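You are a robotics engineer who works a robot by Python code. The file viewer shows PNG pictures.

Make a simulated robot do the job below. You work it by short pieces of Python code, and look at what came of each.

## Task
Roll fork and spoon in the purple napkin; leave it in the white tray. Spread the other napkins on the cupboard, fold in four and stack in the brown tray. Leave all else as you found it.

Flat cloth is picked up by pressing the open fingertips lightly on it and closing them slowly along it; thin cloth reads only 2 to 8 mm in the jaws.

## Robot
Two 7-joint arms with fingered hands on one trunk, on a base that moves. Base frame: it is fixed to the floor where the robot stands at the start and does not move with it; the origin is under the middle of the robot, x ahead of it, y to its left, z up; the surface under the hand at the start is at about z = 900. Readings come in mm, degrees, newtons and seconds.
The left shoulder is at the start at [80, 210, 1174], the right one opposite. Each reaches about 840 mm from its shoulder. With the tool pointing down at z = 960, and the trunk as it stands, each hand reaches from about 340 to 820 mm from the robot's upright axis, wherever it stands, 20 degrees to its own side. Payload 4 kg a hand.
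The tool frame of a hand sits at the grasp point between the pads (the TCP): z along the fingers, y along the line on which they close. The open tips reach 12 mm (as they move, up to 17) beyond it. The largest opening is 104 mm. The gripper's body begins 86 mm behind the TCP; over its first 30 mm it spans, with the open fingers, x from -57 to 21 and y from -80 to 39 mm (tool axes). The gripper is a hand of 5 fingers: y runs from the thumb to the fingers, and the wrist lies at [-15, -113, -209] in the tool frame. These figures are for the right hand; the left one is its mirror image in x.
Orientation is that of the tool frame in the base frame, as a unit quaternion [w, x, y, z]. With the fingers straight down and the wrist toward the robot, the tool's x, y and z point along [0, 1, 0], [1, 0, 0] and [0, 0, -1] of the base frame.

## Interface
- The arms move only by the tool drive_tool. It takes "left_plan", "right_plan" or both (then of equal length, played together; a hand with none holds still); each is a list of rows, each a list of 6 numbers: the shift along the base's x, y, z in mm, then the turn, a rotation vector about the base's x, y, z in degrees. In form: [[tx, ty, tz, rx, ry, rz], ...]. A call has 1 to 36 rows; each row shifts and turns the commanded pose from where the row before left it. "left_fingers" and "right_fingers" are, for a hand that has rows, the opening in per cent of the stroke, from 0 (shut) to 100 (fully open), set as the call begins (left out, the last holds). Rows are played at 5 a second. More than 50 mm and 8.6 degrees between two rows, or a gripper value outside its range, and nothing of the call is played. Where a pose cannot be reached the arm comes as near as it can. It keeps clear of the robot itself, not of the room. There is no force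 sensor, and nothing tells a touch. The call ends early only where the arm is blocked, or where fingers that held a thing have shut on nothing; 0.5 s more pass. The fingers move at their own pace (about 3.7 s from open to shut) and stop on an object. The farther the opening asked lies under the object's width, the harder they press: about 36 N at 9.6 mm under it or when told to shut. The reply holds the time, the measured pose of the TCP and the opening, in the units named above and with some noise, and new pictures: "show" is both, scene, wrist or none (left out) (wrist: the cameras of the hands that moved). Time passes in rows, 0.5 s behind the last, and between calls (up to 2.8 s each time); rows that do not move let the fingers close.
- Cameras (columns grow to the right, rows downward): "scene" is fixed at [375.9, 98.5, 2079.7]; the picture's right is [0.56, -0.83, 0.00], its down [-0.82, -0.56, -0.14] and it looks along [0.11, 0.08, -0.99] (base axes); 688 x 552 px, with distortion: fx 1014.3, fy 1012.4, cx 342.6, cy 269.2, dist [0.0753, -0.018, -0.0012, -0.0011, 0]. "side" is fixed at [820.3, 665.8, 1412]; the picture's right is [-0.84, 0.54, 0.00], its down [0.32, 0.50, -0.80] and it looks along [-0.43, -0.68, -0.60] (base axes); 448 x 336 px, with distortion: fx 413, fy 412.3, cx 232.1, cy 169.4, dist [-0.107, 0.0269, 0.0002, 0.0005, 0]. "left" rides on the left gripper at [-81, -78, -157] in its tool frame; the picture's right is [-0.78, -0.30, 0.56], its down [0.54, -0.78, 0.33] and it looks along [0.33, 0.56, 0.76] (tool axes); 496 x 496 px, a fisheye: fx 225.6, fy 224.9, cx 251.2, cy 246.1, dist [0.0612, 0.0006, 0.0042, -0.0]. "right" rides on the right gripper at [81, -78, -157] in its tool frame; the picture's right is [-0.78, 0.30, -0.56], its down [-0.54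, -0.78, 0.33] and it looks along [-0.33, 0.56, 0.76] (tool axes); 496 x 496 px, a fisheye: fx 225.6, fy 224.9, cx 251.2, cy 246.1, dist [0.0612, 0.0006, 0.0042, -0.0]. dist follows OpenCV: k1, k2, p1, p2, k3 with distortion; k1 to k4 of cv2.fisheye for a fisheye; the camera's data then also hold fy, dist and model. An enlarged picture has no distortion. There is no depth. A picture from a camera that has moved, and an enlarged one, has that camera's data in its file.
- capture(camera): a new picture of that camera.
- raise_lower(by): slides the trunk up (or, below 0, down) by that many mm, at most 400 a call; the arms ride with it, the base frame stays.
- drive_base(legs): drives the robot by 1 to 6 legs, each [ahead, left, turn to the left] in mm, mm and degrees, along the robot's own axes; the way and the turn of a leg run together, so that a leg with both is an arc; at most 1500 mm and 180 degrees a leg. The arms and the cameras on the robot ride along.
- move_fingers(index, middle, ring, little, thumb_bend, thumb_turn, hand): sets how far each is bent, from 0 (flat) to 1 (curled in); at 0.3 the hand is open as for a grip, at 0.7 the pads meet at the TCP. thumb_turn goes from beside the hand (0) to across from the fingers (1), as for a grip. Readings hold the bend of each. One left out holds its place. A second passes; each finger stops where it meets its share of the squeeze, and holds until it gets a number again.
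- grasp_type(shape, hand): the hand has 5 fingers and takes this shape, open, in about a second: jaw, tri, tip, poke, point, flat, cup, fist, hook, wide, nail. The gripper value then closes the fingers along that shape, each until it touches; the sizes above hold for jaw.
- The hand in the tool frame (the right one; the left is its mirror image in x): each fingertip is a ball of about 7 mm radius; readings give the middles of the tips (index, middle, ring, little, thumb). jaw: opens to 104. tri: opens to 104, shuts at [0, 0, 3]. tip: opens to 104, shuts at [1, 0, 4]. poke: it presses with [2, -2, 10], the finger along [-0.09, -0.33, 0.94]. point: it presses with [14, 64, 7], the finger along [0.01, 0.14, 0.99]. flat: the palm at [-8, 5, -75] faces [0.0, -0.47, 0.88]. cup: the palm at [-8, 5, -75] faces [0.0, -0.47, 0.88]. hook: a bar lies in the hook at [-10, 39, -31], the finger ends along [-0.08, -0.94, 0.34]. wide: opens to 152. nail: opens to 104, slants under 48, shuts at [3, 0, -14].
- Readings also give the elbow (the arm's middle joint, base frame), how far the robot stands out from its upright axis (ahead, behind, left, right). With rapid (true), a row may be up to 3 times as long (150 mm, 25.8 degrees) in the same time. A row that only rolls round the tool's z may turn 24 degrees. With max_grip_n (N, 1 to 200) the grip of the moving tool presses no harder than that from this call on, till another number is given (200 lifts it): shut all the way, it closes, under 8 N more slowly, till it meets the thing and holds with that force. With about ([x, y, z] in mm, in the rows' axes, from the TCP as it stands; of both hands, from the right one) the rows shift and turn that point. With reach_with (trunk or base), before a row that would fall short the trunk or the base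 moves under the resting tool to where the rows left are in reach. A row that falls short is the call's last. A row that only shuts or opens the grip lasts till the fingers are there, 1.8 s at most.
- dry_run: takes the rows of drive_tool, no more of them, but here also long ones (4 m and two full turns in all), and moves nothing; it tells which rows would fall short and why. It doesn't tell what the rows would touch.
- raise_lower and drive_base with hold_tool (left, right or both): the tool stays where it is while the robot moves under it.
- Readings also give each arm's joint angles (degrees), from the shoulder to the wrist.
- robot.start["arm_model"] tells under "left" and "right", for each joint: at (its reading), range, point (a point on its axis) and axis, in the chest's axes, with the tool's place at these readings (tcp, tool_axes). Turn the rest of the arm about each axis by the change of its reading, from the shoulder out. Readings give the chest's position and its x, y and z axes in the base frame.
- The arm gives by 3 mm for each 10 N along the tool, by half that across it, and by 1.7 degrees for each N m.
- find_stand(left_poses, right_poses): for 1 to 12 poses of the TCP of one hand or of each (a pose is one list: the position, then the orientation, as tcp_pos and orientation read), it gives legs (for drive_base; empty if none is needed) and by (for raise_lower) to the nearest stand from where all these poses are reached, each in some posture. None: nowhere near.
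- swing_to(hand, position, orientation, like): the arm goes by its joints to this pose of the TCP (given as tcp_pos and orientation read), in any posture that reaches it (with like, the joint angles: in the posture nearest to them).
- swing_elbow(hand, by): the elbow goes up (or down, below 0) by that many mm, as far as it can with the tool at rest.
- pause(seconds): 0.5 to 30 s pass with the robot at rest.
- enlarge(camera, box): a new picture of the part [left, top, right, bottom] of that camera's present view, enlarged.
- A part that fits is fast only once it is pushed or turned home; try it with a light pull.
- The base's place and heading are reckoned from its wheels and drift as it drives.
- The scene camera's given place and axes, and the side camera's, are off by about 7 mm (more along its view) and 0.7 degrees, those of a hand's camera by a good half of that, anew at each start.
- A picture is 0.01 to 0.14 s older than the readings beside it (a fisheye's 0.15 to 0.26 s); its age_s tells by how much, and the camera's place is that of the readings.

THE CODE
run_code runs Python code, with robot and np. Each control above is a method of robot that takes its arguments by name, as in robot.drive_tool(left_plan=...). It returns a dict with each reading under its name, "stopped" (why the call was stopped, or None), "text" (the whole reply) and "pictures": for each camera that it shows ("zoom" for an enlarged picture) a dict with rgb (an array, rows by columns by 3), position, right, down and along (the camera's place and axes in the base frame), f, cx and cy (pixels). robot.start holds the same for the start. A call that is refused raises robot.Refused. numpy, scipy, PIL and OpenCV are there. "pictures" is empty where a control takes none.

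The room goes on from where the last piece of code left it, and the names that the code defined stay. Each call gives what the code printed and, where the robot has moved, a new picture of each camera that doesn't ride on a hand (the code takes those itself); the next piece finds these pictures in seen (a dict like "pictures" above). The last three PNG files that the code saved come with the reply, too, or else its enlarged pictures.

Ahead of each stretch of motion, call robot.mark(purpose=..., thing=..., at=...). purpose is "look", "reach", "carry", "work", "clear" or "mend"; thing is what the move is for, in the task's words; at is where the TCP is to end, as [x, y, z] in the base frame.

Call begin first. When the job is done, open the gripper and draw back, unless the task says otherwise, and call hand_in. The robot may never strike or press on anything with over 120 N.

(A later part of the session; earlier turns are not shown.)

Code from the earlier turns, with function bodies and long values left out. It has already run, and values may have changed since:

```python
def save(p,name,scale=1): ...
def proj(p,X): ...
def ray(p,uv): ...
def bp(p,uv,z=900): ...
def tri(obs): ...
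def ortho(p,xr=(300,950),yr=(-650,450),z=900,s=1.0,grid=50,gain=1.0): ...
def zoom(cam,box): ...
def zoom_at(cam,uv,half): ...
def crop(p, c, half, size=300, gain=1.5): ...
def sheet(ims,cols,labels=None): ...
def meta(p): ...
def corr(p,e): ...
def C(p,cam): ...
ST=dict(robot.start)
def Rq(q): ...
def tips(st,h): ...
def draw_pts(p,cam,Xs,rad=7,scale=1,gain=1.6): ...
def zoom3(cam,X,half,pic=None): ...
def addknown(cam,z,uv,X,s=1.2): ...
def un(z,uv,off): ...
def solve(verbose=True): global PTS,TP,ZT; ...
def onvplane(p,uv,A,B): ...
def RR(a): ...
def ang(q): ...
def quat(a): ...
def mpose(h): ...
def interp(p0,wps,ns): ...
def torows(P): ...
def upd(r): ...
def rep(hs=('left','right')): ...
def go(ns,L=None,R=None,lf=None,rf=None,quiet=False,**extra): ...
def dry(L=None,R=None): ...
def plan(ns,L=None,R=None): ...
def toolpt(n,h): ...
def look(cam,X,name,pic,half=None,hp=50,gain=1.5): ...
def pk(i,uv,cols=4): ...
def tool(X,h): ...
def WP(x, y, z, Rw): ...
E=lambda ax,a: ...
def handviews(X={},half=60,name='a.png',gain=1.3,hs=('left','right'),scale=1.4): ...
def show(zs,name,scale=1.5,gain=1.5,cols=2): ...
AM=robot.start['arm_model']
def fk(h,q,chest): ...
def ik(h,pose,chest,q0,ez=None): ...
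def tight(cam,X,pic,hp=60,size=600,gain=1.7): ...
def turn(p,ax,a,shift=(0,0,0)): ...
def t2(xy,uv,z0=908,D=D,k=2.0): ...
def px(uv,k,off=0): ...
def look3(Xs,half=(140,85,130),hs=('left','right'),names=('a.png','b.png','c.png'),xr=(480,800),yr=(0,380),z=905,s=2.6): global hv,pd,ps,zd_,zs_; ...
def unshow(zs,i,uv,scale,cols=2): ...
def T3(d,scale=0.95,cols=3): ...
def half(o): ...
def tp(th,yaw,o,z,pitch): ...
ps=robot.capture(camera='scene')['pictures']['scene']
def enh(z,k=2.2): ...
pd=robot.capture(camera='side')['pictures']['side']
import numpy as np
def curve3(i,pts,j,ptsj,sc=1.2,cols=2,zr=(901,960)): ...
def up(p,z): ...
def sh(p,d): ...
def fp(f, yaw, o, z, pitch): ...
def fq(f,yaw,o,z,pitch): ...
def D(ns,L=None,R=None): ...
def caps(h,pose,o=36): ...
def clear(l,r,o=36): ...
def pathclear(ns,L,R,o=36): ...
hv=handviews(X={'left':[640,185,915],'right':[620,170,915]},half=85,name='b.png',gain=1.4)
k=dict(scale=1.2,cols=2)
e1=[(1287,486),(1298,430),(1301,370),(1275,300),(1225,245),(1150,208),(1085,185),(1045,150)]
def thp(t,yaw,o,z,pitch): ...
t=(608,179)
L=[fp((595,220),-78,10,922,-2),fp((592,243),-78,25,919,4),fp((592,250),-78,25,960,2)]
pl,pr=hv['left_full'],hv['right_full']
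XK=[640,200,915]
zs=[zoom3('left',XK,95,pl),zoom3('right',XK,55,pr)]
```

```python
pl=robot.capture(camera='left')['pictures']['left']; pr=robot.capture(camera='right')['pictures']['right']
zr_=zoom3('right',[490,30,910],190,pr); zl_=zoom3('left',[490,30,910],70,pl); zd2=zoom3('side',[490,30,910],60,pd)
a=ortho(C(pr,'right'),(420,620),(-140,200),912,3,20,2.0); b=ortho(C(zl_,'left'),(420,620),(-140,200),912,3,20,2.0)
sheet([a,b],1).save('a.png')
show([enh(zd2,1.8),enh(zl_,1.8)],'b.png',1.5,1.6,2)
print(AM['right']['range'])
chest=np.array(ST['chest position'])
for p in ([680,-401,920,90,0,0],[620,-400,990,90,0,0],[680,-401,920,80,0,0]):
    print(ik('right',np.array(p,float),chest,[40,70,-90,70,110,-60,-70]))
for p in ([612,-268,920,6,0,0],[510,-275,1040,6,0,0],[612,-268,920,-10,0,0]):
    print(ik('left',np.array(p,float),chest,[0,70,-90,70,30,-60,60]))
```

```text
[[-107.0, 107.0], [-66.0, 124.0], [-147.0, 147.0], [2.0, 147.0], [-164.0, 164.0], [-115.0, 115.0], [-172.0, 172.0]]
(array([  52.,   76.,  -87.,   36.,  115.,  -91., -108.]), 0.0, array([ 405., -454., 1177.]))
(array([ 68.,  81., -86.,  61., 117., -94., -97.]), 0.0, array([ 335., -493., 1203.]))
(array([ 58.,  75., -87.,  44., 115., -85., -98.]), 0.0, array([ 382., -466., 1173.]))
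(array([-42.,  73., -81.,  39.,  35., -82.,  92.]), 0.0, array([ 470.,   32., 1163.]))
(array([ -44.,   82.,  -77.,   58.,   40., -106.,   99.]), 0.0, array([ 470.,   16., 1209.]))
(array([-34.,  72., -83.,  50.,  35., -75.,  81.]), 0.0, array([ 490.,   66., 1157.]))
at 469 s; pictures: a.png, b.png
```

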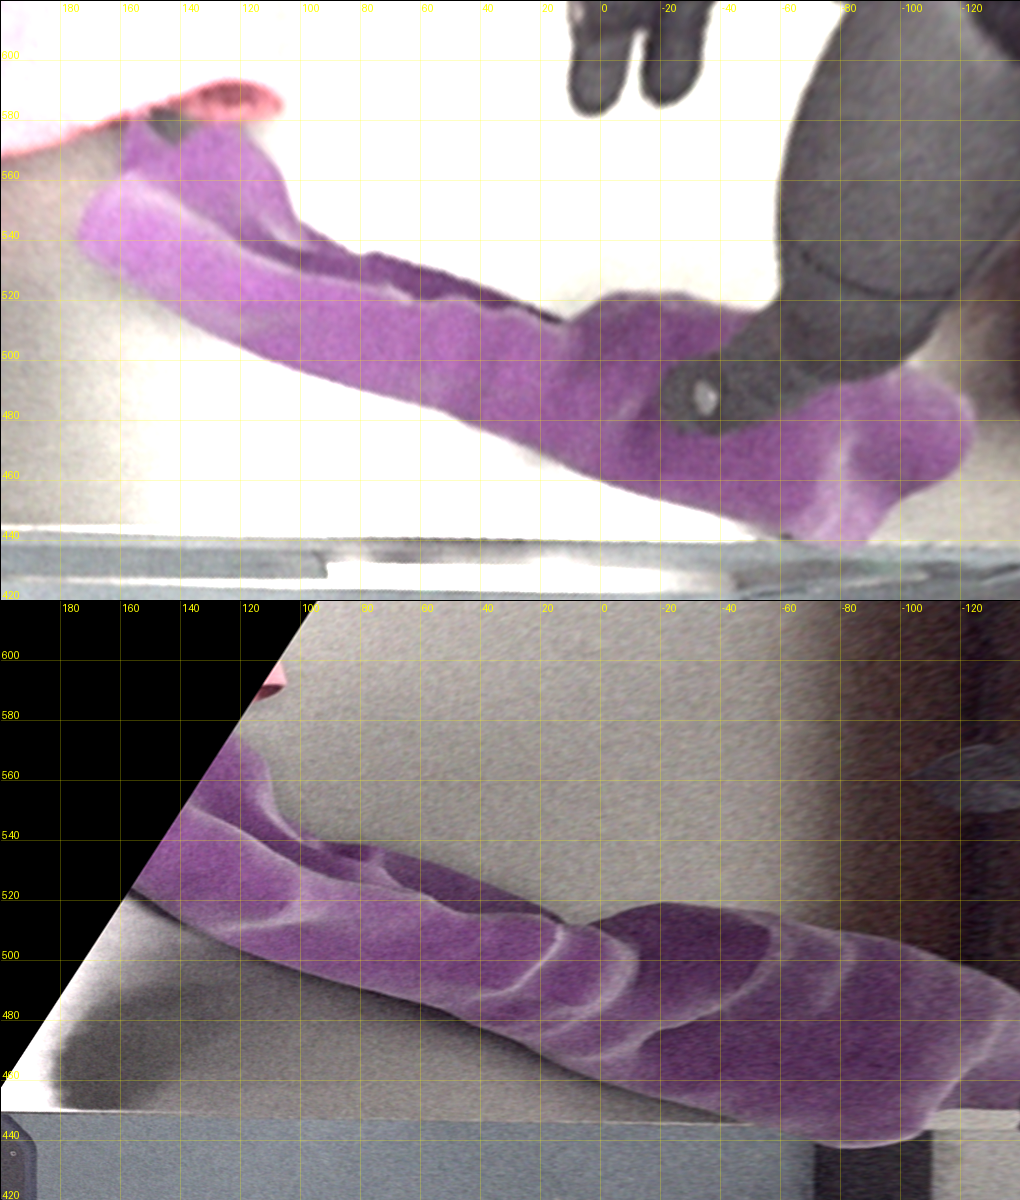

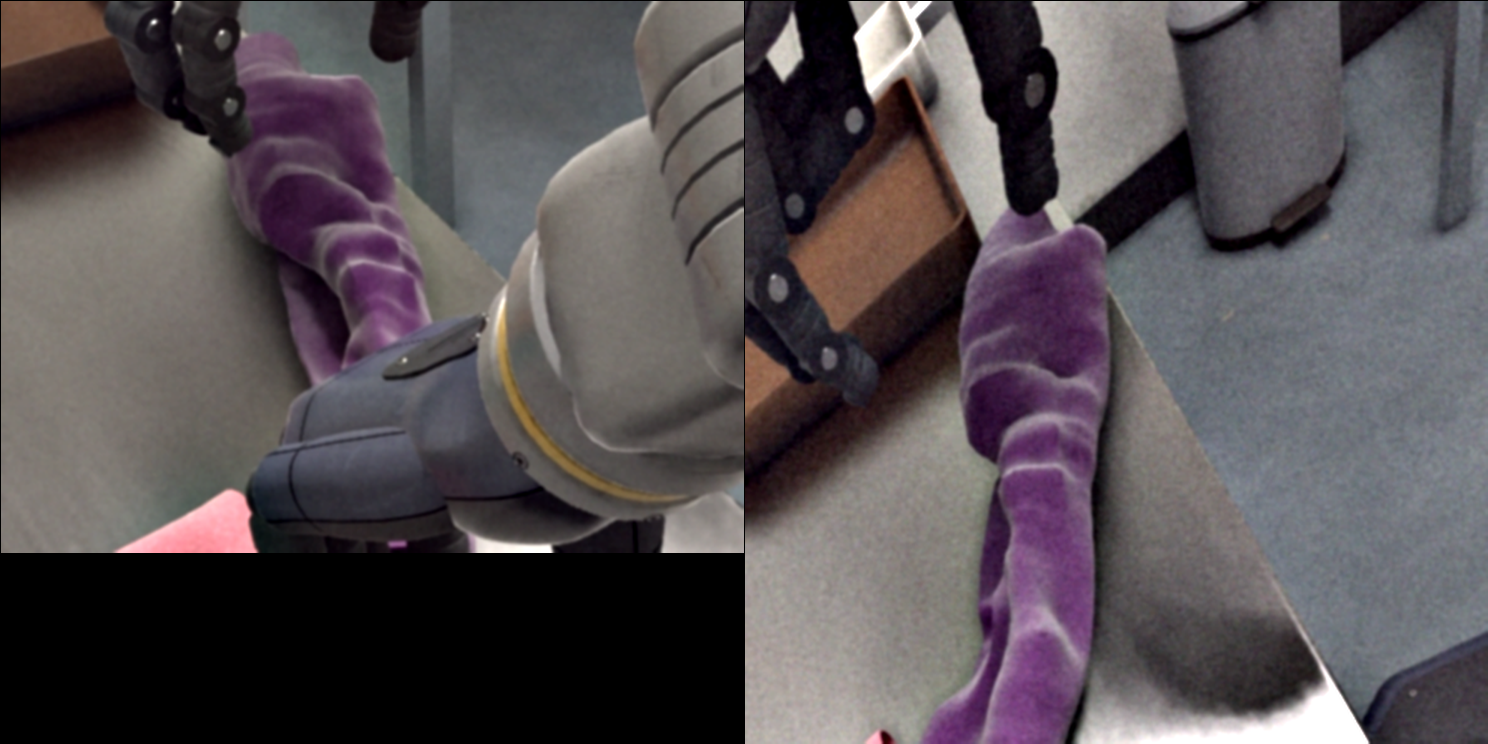

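```python
z1=zoom3('side',[660,-400,930],110,pd); z2=zoom3('left',[660,-400,930],70,pl)
show([z1,z2],'a.png',1.6,1.7,2)
c1=C(z1,'side')
```

```text
at 469 s; pictures: a.png
```

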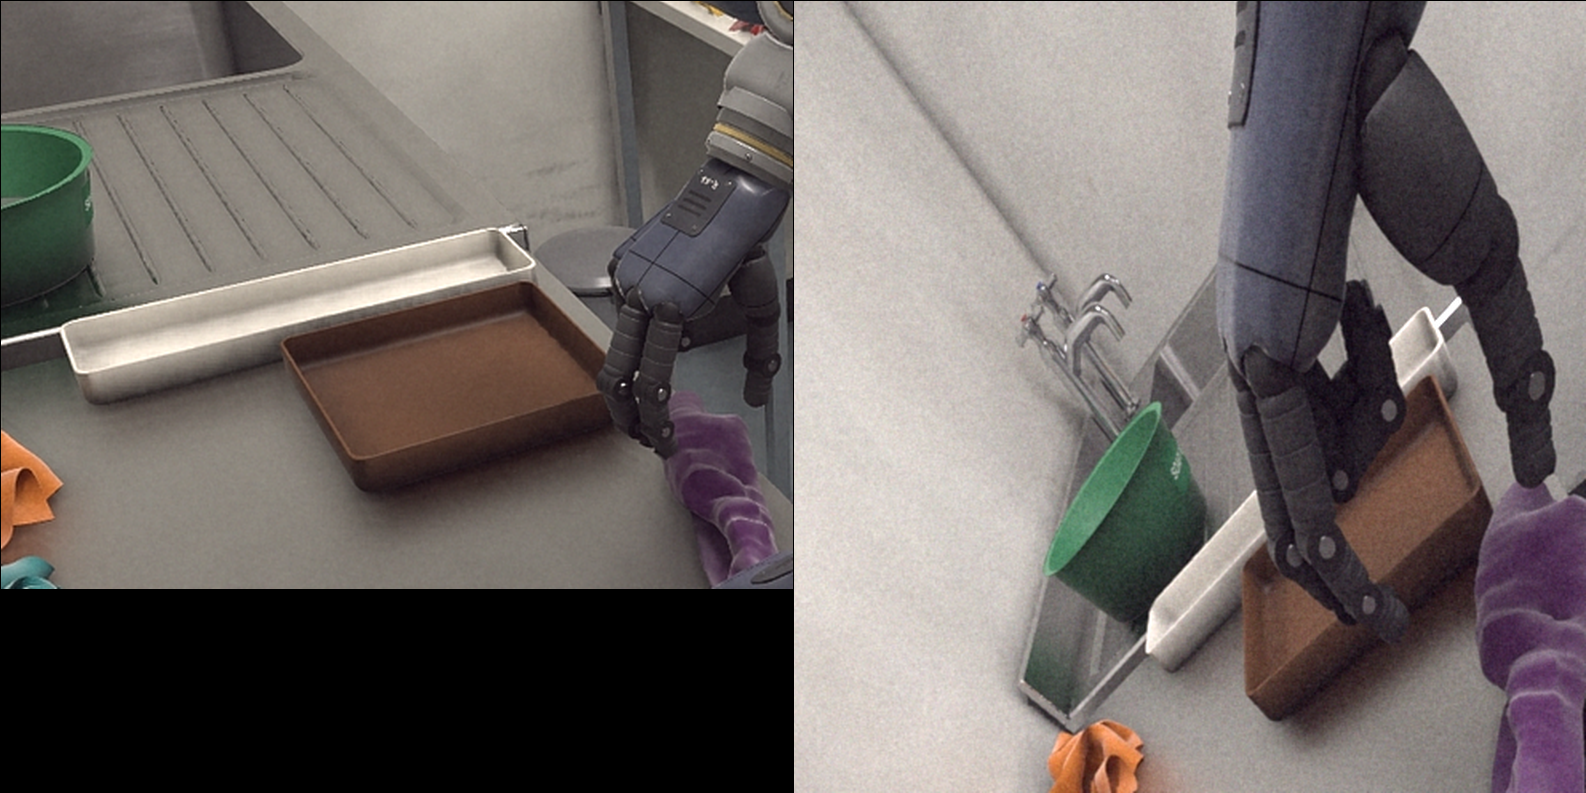

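```python
zs=[z1,z2]; cs=[C(z1,'side'),C(z2,'left')]
print('bowl',T3({0:(94,155),1:(1158,403)},1.6,2))
for uv in [(94,160),(60,192),(0,208)]: print(np.round(bp(cs[0],unshow(zs,0,uv,1.6,2),1010),0))
# white tray corners
for uv in [(63,325),(75,373),(535,265),(500,229)]: print('white',np.round(bp(cs[0],unshow(zs,0,uv,1.6,2),934),0))
for uv in [(282,340),(352,458),(527,282)]: print('brown',np.round(bp(cs[0],unshow(zs,0,uv,1.6,2),934),0))
l0=tp((648,146),-84,36,910.5,1); r0=[500,35,914,-13,0,0]
print(clear(l0,r0,50))
def rot(v,a): c,s=np.cos(np.radians(a)),np.sin(np.radians(a)); return np.array([c*v[0]-s*v[1],s*v[0]+c*v[1]])
Lc=[[647,150,960,-84,0,0],[643,172,1030,-84,0,0],[635,150,1072,-78,0,0],[610,20,1078,-50,0,0],[550,-140,1078,-20,0,0],[497,-272,1070,6,0,0]]
Rc=[[500,35,930,-13,0,0],[503,35,985,-12,0,0],[510,15,1022,-5,0,0],[565,-160,1028,28,0,0],[605,-310,1028,60,0,0],[628,-402,1020,90,0,0]]
for a,b in zip(Lc,Rc): print(clear(a,b,0), np.round(np.linalg.norm(np.array(a[:2])-b[:2])), np.round(np.degrees(np.arctan2(b[1]-a[1],b[0]-a[0]))))
D([6,2,2,2,2,3,3,3],L=[up(l0,950),l0]+Lc,R=[up(r0,950),r0]+Rc)
```

```text
bowl (array([ 731.4, -674.3,  983.3]), [5.8, 5.8])
[ 743. -565. 1010.]
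[ 776. -508. 1010.]
[ 818. -499. 1010.]
white [ 807. -446.  934.]
white [ 811. -362.  934.]
white [ 468. -353.  934.]
white [ 465. -436.  934.]
brown [ 675. -333.  934.]
brown [ 680. -145.  934.]
brown [ 486. -327.  934.]
(np.float64(84.8), 3, 3)
(np.float64(104.2), 14, 14) 187.0 -142.0
(np.float64(116.6), 14, 14) 196.0 -136.0
(np.float64(108.9), 14, 14) 184.0 -133.0
(np.float64(110.9), 3, 0) 186.0 -104.0
(np.float64(103.0), 3, 0) 179.0 -72.0
(np.float64(107.7), 3, 0) 185.0 -45.0
['every row is in reach']
at 469 s; pictures: scene, side
```

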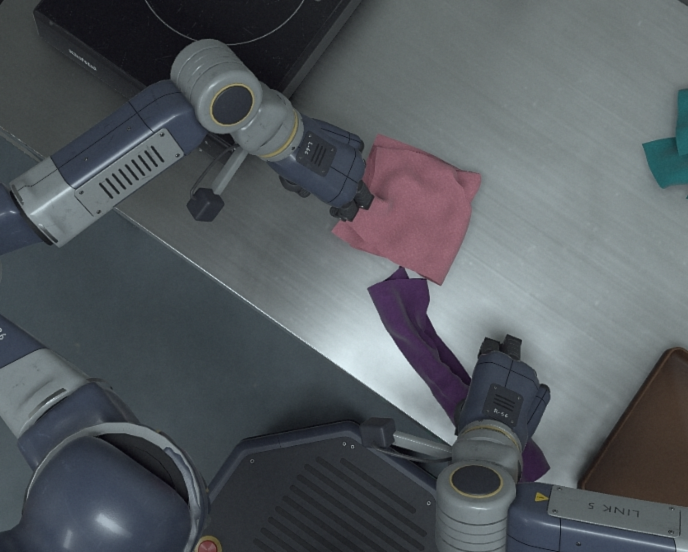

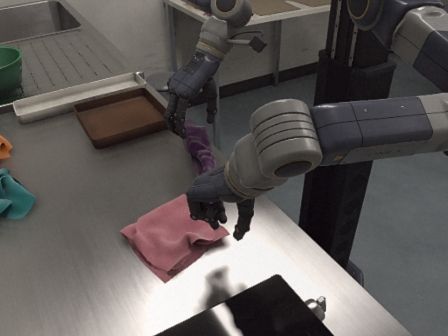

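```python
robot.mark(purpose='reach',thing='folded pink napkin and the rolled purple napkin (they hang together)',at=[500,35,914])
r=robot.grasp_type(shape='jaw',hand='right'); upd(r)
lt=(648,148); ly=-84
go([6,3],L=[tp(lt,ly,42,965,1),tp(lt,ly,42,936,1)],R=[[499,36,960,-13,0,0],[499,36,938,-13,0,0]],lf=42,rf=58)
look3([580,90,910], half=(150,80,200), xr=(420,760), yr=(-120,300))
hv=handviews(half=85,name='b.png',gain=1.4)
```

```text
left pose [651.5 119.7 935.2 -83.8   0.8   0. ] err [ 0.4  0.9 -0.8  0.2 -0.2  0. ] w 42.9 bend [0.53, 0.53, 0.95, 0.96, 0.55, 1.0] 
   J [46.4, 70.1, -89.5, 83.2, 98.5, -64.4, -53.7] elbow [424.0, 427.0, 1150.0]
right pose [501.1  35.4 936.5 -12.8   0.3  -0.2] err [ 2.1 -0.6 -1.5  0.2  0.3 -0.2] w 61.0 bend [0.47, 0.47, 0.47, 0.48, 0.46, 1.0] 
   J [-5.6, 82.5, -109.0, 110.0, 48.9, -100.2, 132.4] elbow [541.0, -201.0, 1220.0]
t 472.6 stopped None chest [166.1, 0.6, 1252.4]
at 473 s; pictures: scene, side, a.png, c.png, b.png
```

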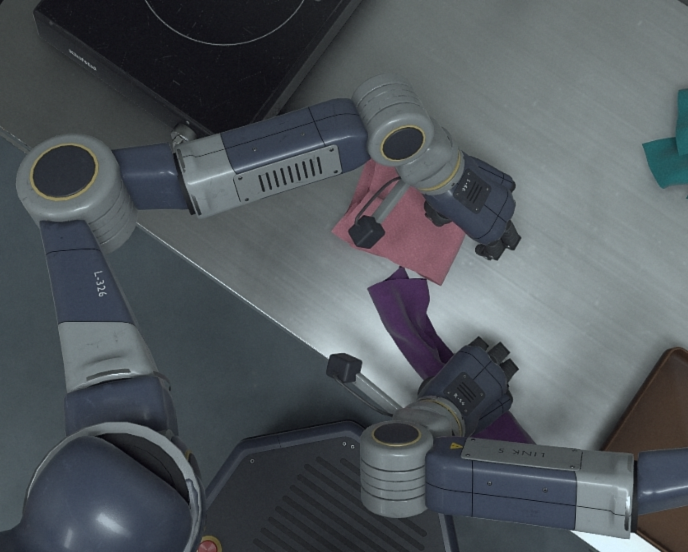

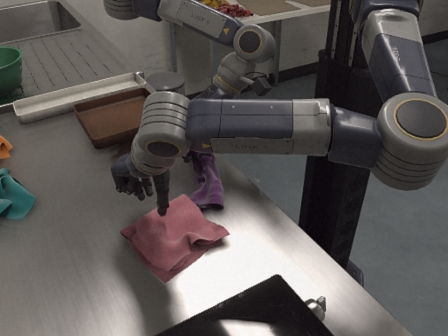

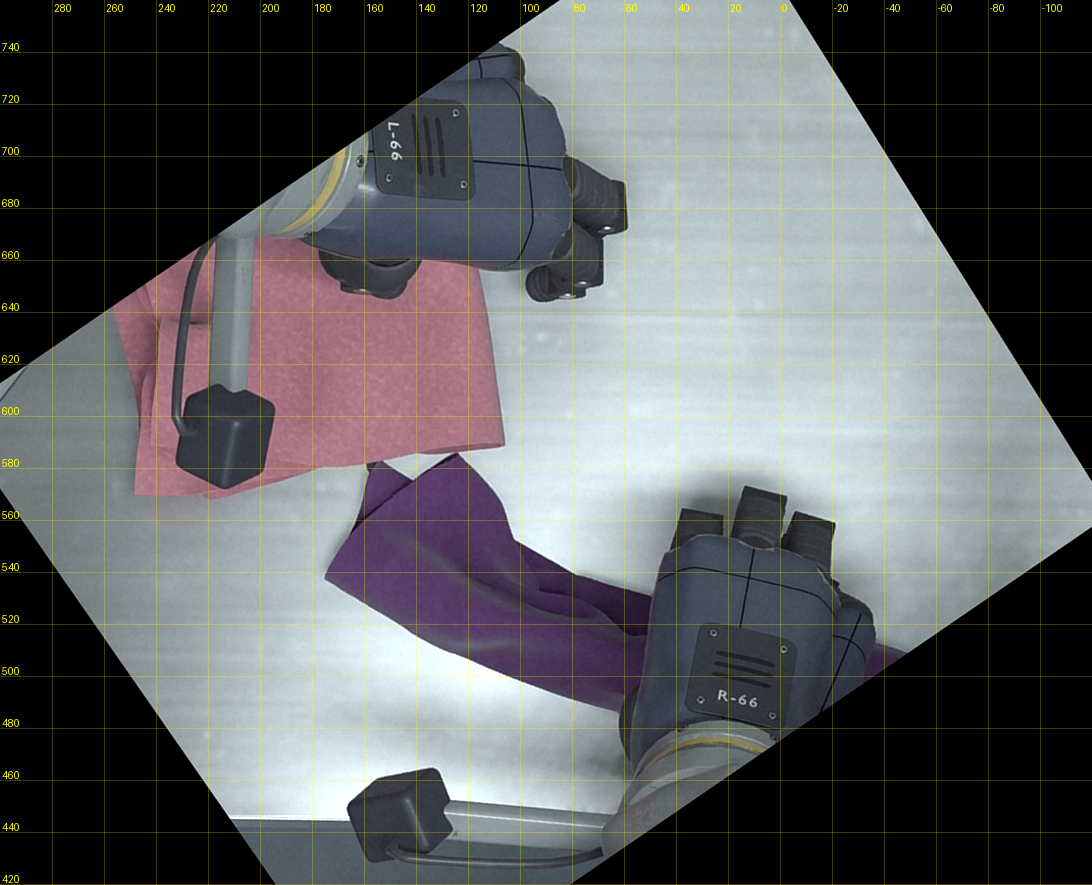

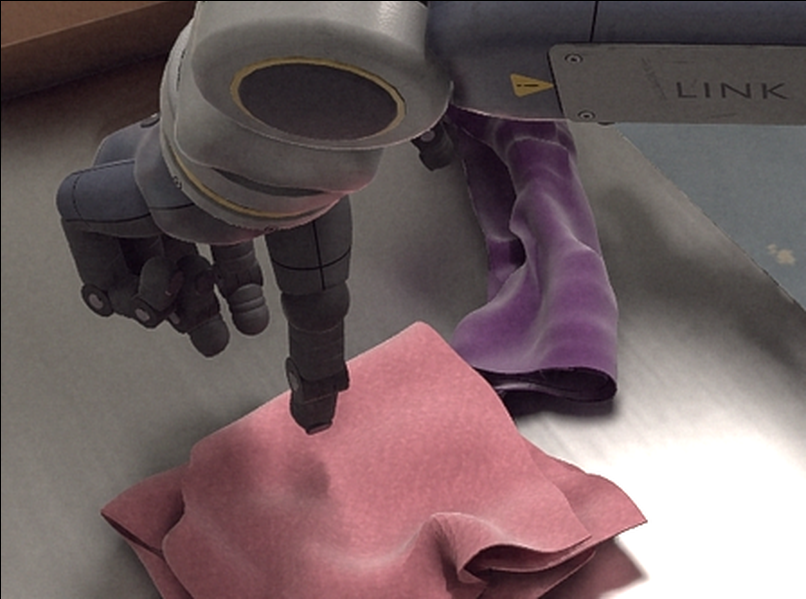

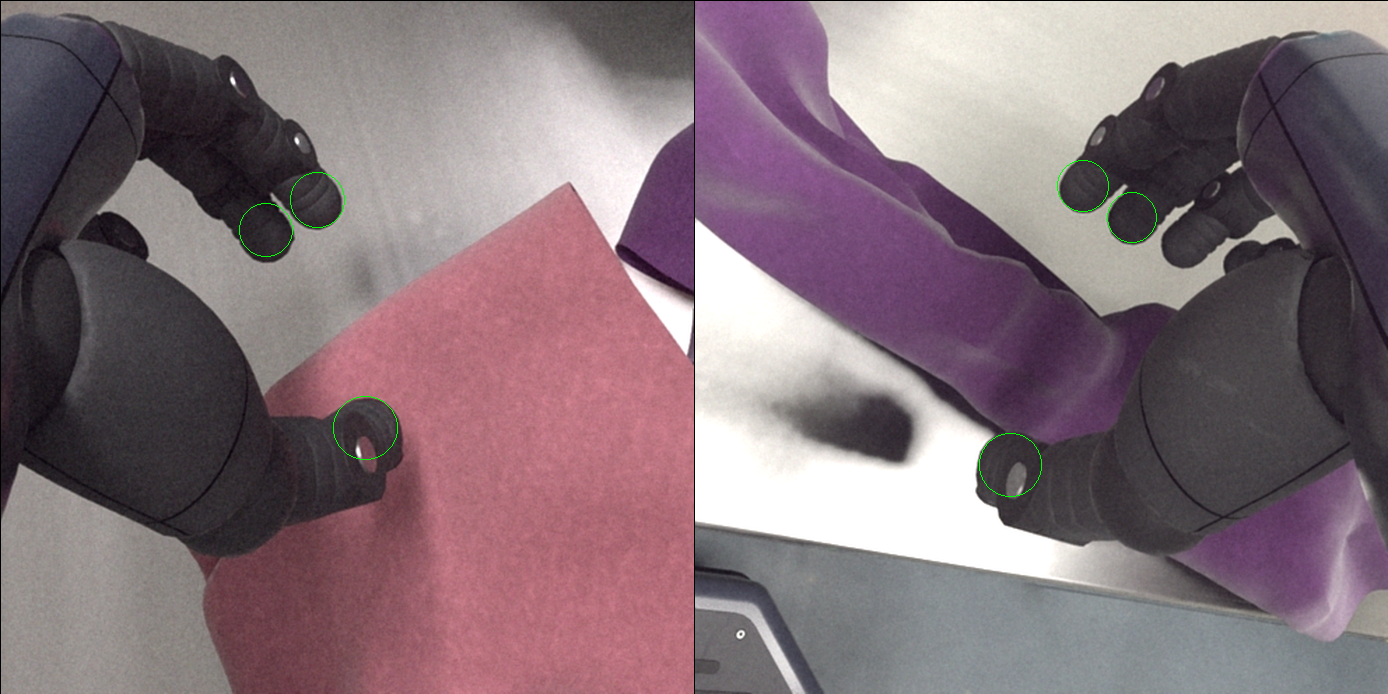

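```python
lt=(648,152)
r0=[500,42,914.5,-13,0,0]
go([3,1],L=[tp(lt,ly,42,916,3.5),tp(lt,ly,42,912.2,3.5)],R=[up(r0,917),r0],quiet=True)
go([6],L=[tp(lt,ly,16,911.2,3.5)],R=[r0],lf=16,rf=0,max_grip_n=10)
l2=tp(lt,ly,7,911.5,2.5)
go([2,3],L=[l2,l2],R=[r0,r0],lf=0,rf=0,max_grip_n=10)
robot.mark(purpose='carry',thing='folded pink napkin to the brown tray, roll to the white tray',at=[672,-400,925])
go([2,3],L=[sh(up(l2,922),(0,2)),[647,152,962,-84,0,0]],R=[up(r0,918),[501,42,938,-13,0,0]])
look3([580,110,925], half=(150,80,200), xr=(420,760), yr=(-120,300))
hv=handviews(half=130,name='b.png',gain=1.4)
```

```text
left pose [650.1 135.9 911.7 -83.8   3.3  -0. ] err [ 0.4 -0.4  0.5  0.2 -0.2 -0. ] w 12.2 bend [0.69, 0.68, 1.0, 1.0, 0.66, 1.0] 
   J [47.2, 69.2, -92.2, 81.7, 96.9, -63.7, -55.6] elbow [420.0, 428.0, 1148.0]
right pose [502.1  41.2 913.3 -12.8   0.3  -0.2] err [ 2.1 -0.8 -1.2  0.2  0.3 -0.2] w 12.9 bend [0.66, 0.65, 0.66, 0.44, 0.63, 1.0] 
   J [-7.1, 80.1, -111.9, 106.7, 46.4, -97.7, 133.4] elbow [539.0, -193.0, 1209.0]
t 475.8 stopped None chest [165.7, 0.4, 1253.2]
left pose [649.8 140.7 911.7 -83.9   2.2   0. ] err [ 0.6 -0.2  0.2  0.1 -0.3  0. ] w 7.0 bend [0.7, 0.69, 1.0, 1.0, 0.68, 1.0] 
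   J [48.4, 68.5, -91.8, 81.5, 97.7, -63.9, -57.3] elbow [414.0, 431.0, 1144.0]
right pose [502.1  41.3 913.5 -12.8   0.3  -0. ] err [ 2.1 -0.7 -1.   0.2  0.3 -0. ] w 0.0 bend [0.7, 0.71, 0.71, 0.45, 0.69, 1.0] 
   J [-7.0, 80.1, -111.9, 106.8, 46.4, -97.6, 133.4] elbow [539.0, -193.0, 1209.0]
t 477.7 stopped None chest [165.7, 0.4, 1253.1]
left pose [647.8 152.1 961.  -83.9   0.1  -0.1] err [ 0.8  0.1 -1.   0.1  0.1 -0.1] w 6.7 bend [0.7, 0.7, 1.0, 1.0, 0.68, 1.0] 
   J [51.4, 72.5, -87.6, 84.7, 102.4, -68.3, -56.6] elbow [407.0, 445.0, 1163.0]
right pose [503.9  42.1 935.8 -12.8   0.3  -0. ] err [ 2.9  0.1 -2.2  0.2  0.3 -0. ] w 0.0 bend [0.7, 0.71, 0.71, 0.46, 0.69, 1.0] 
   J [-6.5, 82.3, -108.8, 108.4, 48.9, -99.7, 132.0] elbow [541.0, -197.0, 1220.0]
t 479.2 stopped None chest [166.3, 0.7, 1253.6]
at 479 s; pictures: scene, side, a.png, c.png, b.png
```

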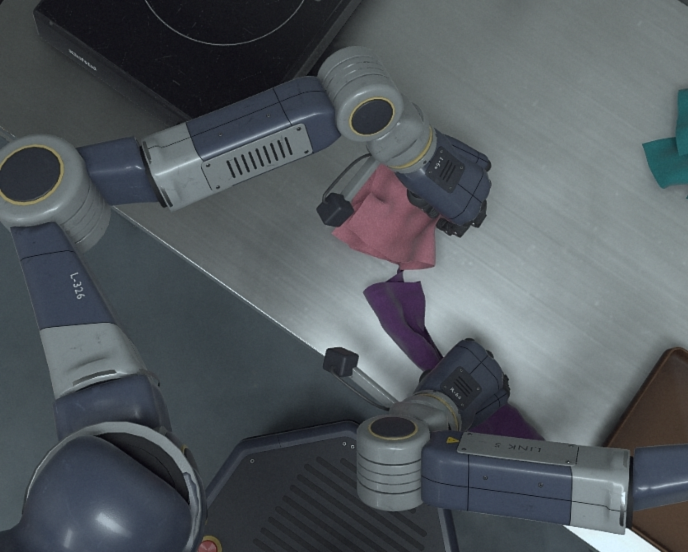

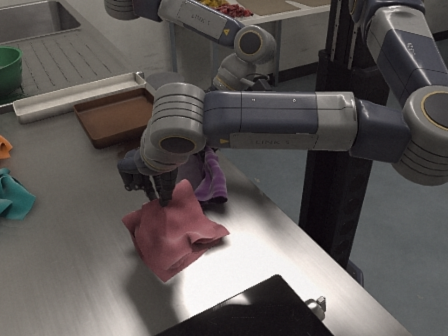

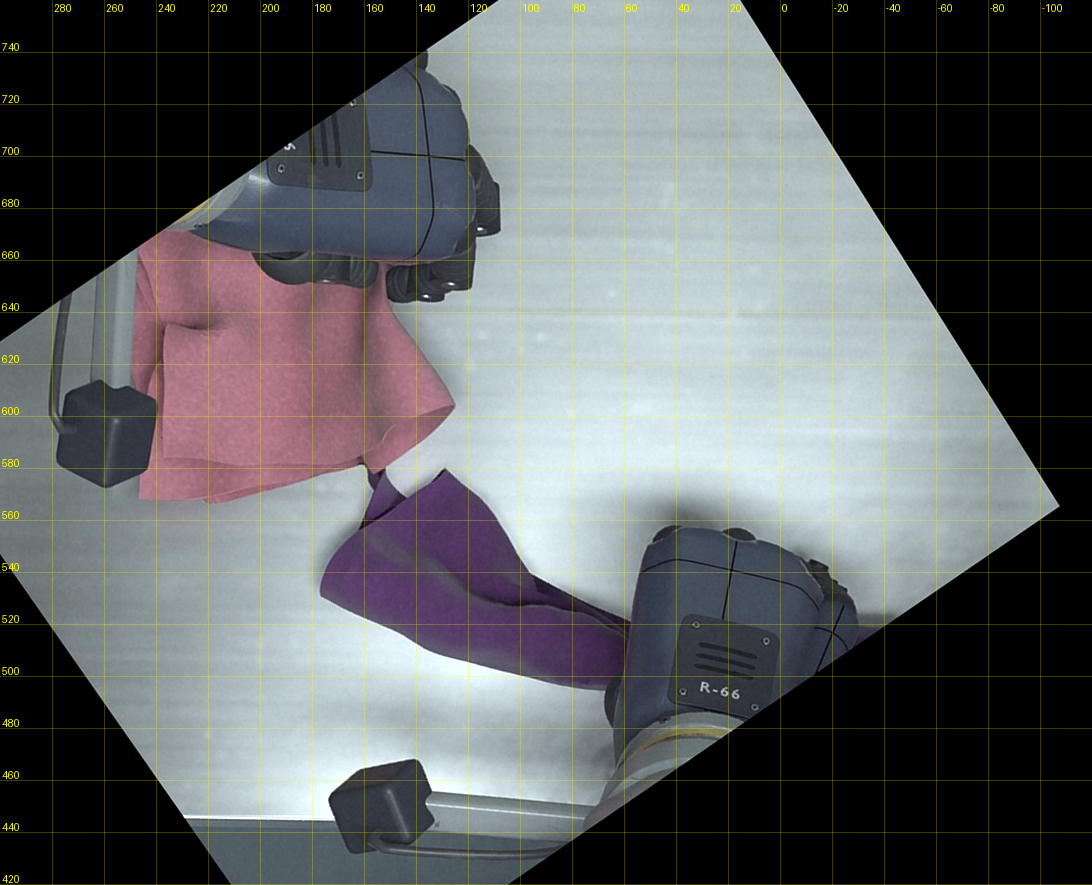

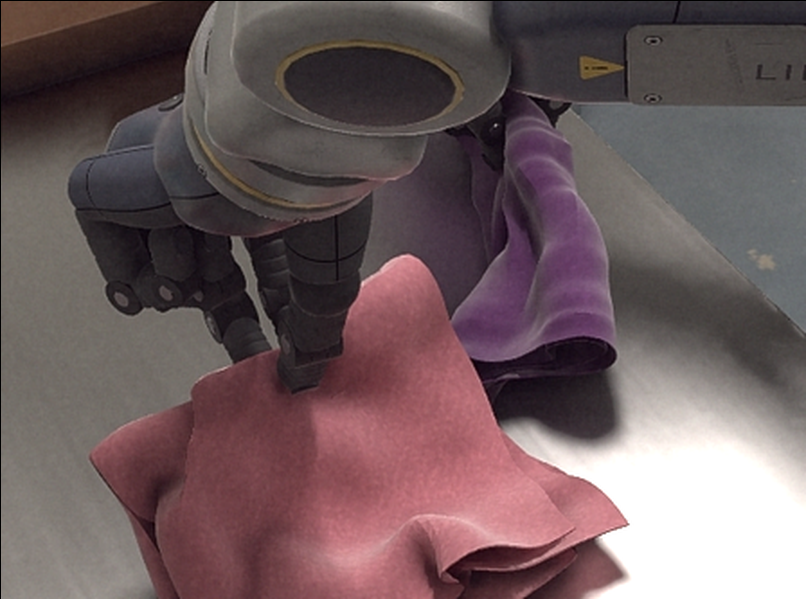

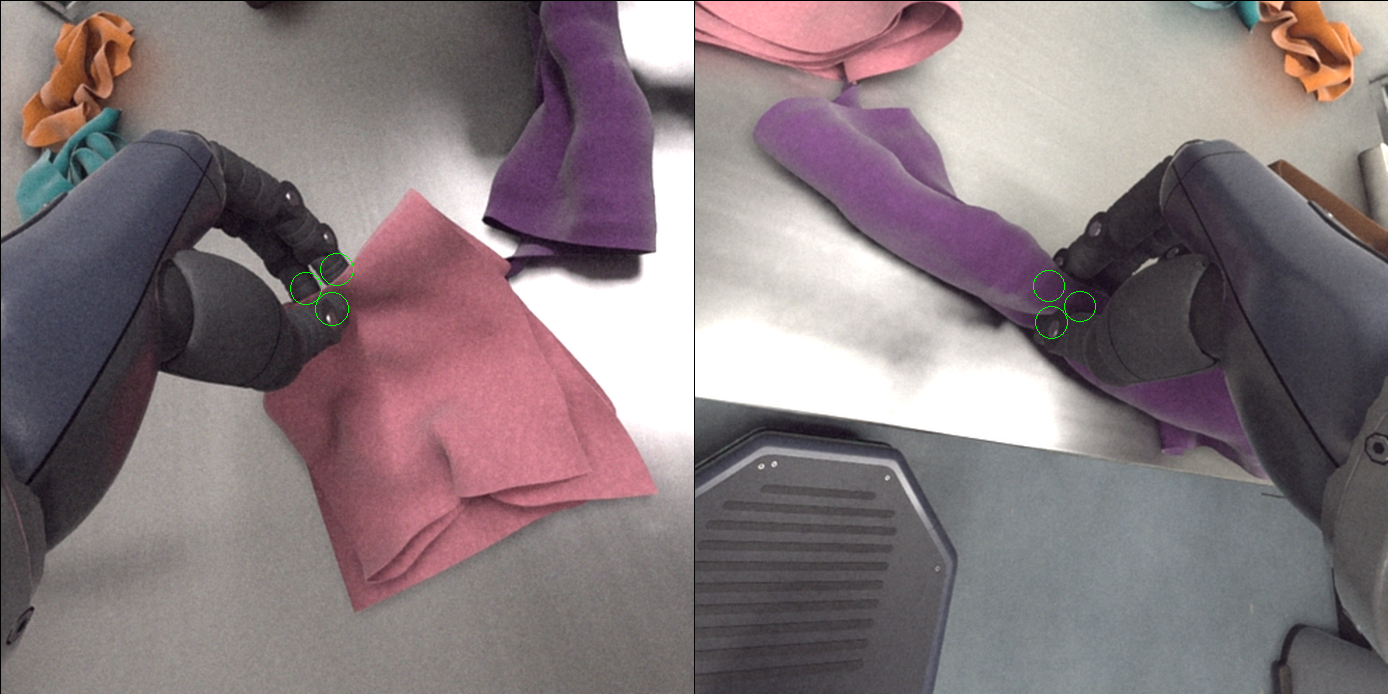

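```python
pl,pr=hv['left_full'],hv['right_full']
XK=[500,30,925]
zs=[zoom3('right',XK,70,pr),zoom3('left',XK,75,pl),zoom3('right',[480,-60,915],70,pr),zoom3('scene',[490,-40,915],90,ps)]
cs=[C(z,c) for z,c in zip(zs,['right','left','right','scene'])]
show([enh(z,1.8) for z in zs],'a.png',1.2,1.5,2)
print(ST['right_fingertips'])
```

```text
[[7.3, 2.2, 4.1], [-10.6, 0.8, 2.9], [-27.9, 0.9, 0.4], [-43.2, 39.8, -12.4], [0.1, -12.6, 3.4]]
at 479 s; pictures: a.png
```

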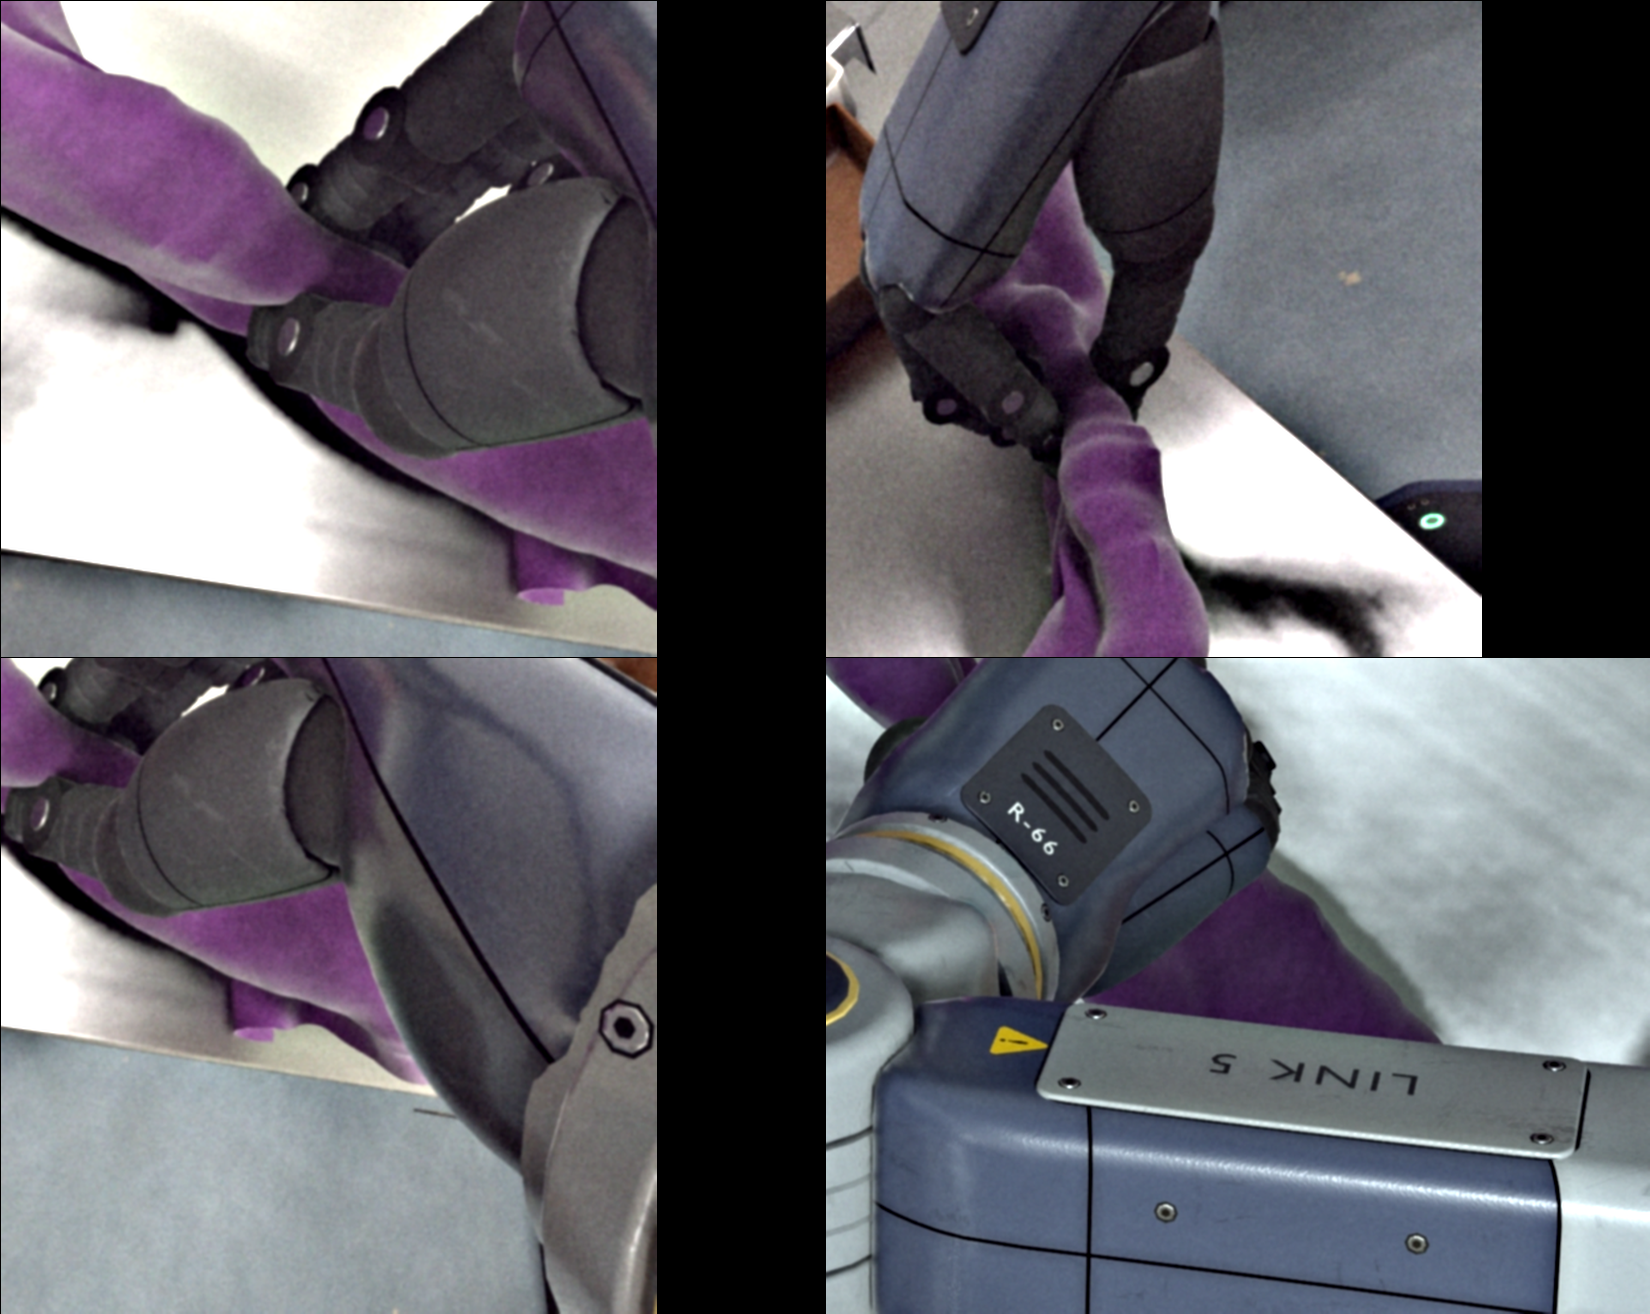

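```python
go([5,4],L=[[642,176,1020,-84,0,0],[636,180,1062,-82,0,0]],R=[[504,44,978,-13,0,0],[507,42,1012,-11,0,0]])
look3([570,90,990], half=(170,110,200), xr=(420,760), yr=(-120,300))
hv=handviews(X={'left':[590,120,990],'right':[540,90,1000]},half=160,name='b.png',gain=1.4)
```

```text
left pose [ 636.6  179.8 1061.1  -82.    -0.1   -0.1] err [ 0.6 -0.2 -0.9  0.  -0.1 -0.1] w 6.7 bend [0.7, 0.7, 1.0, 1.0, 0.68, 1.0] 
   J [56.0, 82.5, -78.7, 89.4, 110.5, -76.9, -50.6] elbow [394.0, 466.0, 1211.0]
right pose [ 510.    42.1 1010.3  -11.3    0.3   -0.2] err [ 3.   0.1 -1.7 -0.3  0.3 -0.2] w 0.0 bend [0.7, 0.71, 0.71, 0.45, 0.69, 1.0] 
   J [-4.8, 94.1, -100.5, 112.0, 60.9, -101.7, 127.4] elbow [542.0, -206.0, 1280.0]
t 481.5 stopped None chest [166.3, 0.8, 1254.3]
at 483 s; pictures: scene, side, a.png, c.png, b.png
```

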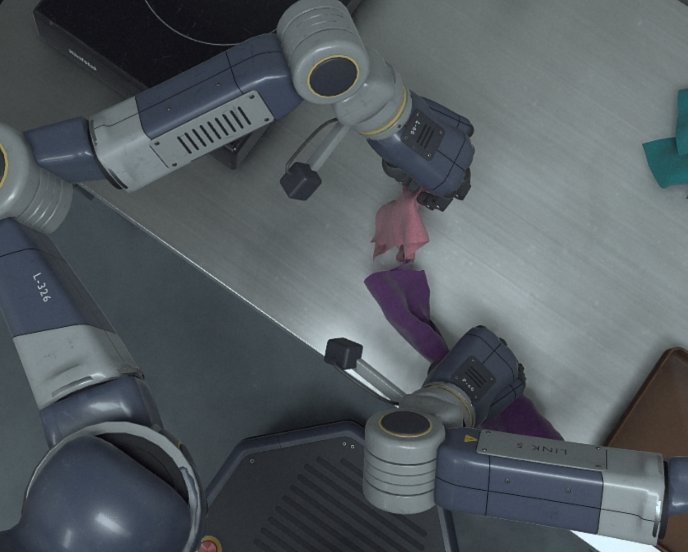

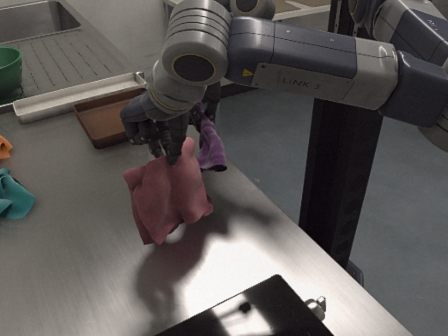

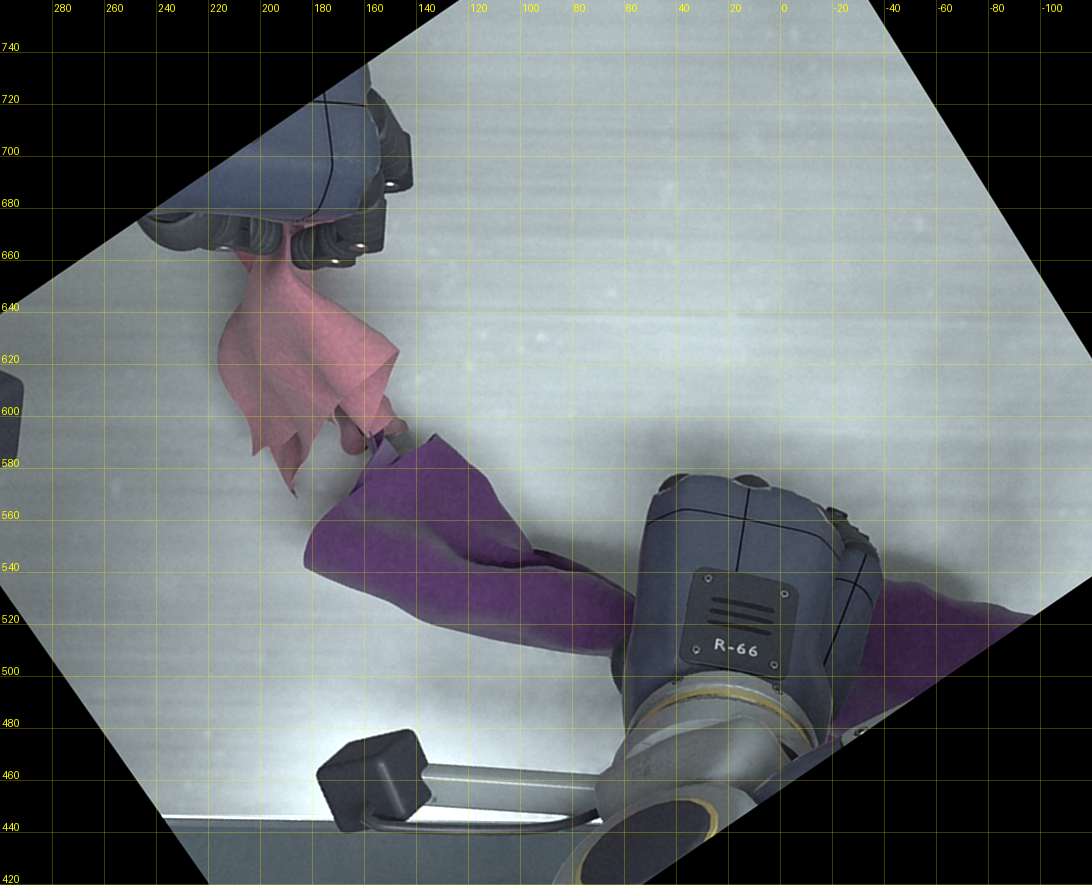

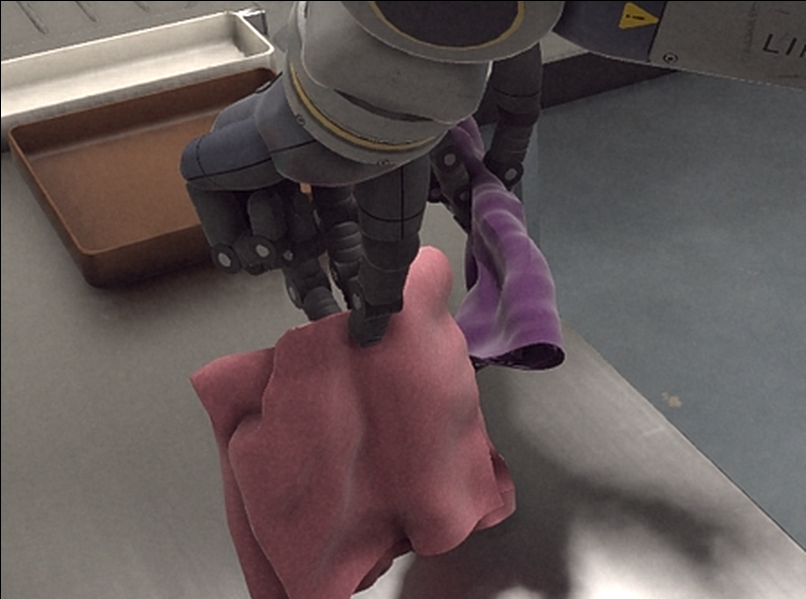

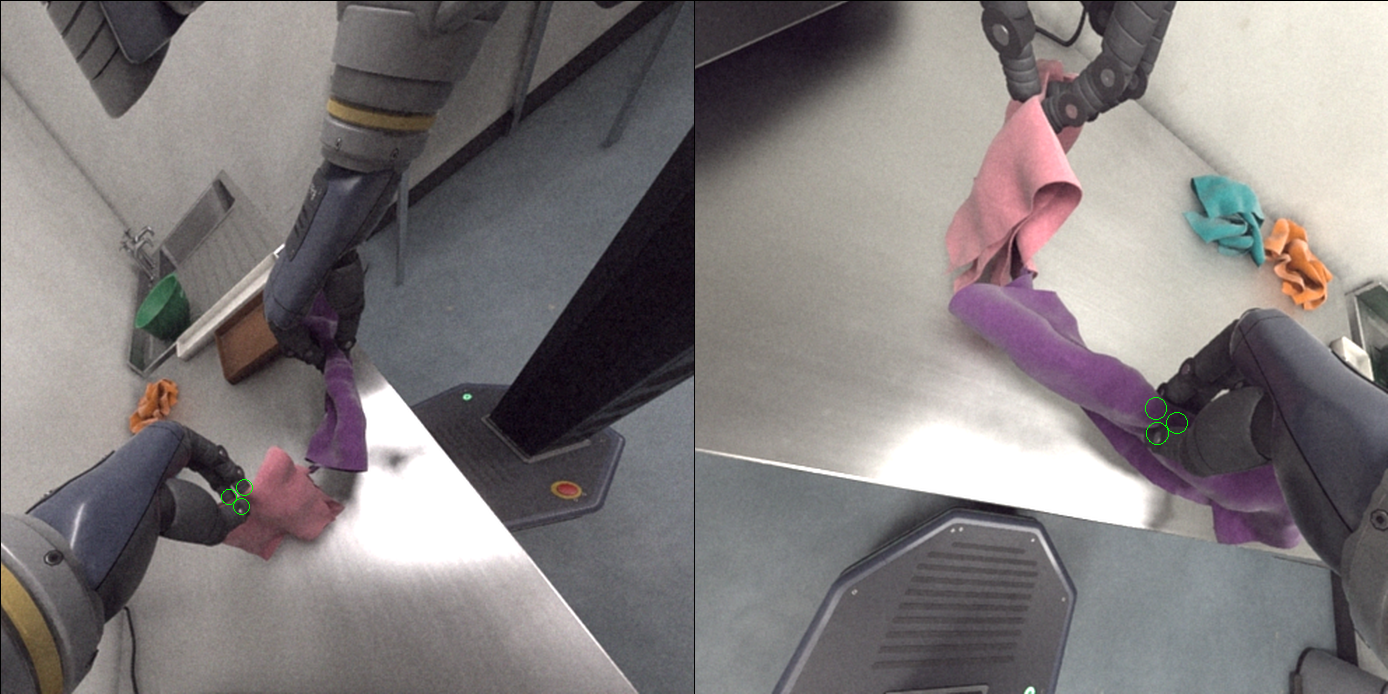

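```python
Lw=[(630,150,1078,0.08),(612,30,1082,0.35),(565,-125,1082,0.68),(500,-270,1076,1.0)]
L=[];R=[]
for x,y,z,t in Lw:
    d=np.radians(-133+88*t); L.append([x,y,z,-82+88*t,0,0]); R.append([x+186*np.cos(d),y+186*np.sin(d),z-50,-11+100*t,0,0])
print(np.round(R)); ns=[3,6,7,8]
print(pathclear(ns,L,R,0)); D(ns,L,R)
go(ns,L=L,R=R)
def lookT():
    global pl,pr,pd,zs,cs
    pd=robot.capture(camera='side')['pictures']['side']; pl=robot.capture(camera='left')['pictures']['left']; pr=robot.capture(camera='right')['pictures']['right']
    zs=[zoom3('left',[580,-320,950],170,pl),zoom3('right',[600,-370,950],190,pr),zoom3('side',[620,-320,960],90,pd)]
    cs=[C(z,c) for z,c in zip(zs,['left','right','side'])]
    show(zs[:2],'a.png',1.5,1.4,2); show(zs[2:],'b.png',1.9,1.7,1)
lookT()
```

```text
[[ 521.   -1. 1028.   -3.    0.    0.]
 [ 573. -152. 1032.   24.    0.    0.]
 [ 619. -303. 1032.   57.    0.    0.]
 [ 632. -402. 1026.   89.    0.    0.]]
(np.float64(106.1), 20)
['every row is in reach']
left pose [ 501.  -269.8 1074.8    6.3    0.1    0.1] err [ 1.   0.2 -1.2  0.3  0.1  0.1] w 6.3 bend [0.7, 0.7, 1.0, 1.0, 0.68, 1.0] 
   J [-42.9, 99.2, -98.1, 61.5, 66.8, -99.6, 107.6] elbow [473.0, 22.0, 1303.0]
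right pose [ 633.8 -402.  1024.4   89.     0.3   -0. ] err [ 2.3 -0.5 -1.6 -0.   0.3 -0. ] w 0.0 bend [0.7, 0.71, 0.71, 0.45, 0.69, 1.0] 
   J [66.3, 86.6, -87.7, 59.1, 122.4, -93.9, -95.1] elbow [344.0, -493.0, 1234.0]
t 488.7 stopped None chest [166.0, -3.5, 1252.5]
at 490 s; pictures: scene, side, a.png, b.png
```

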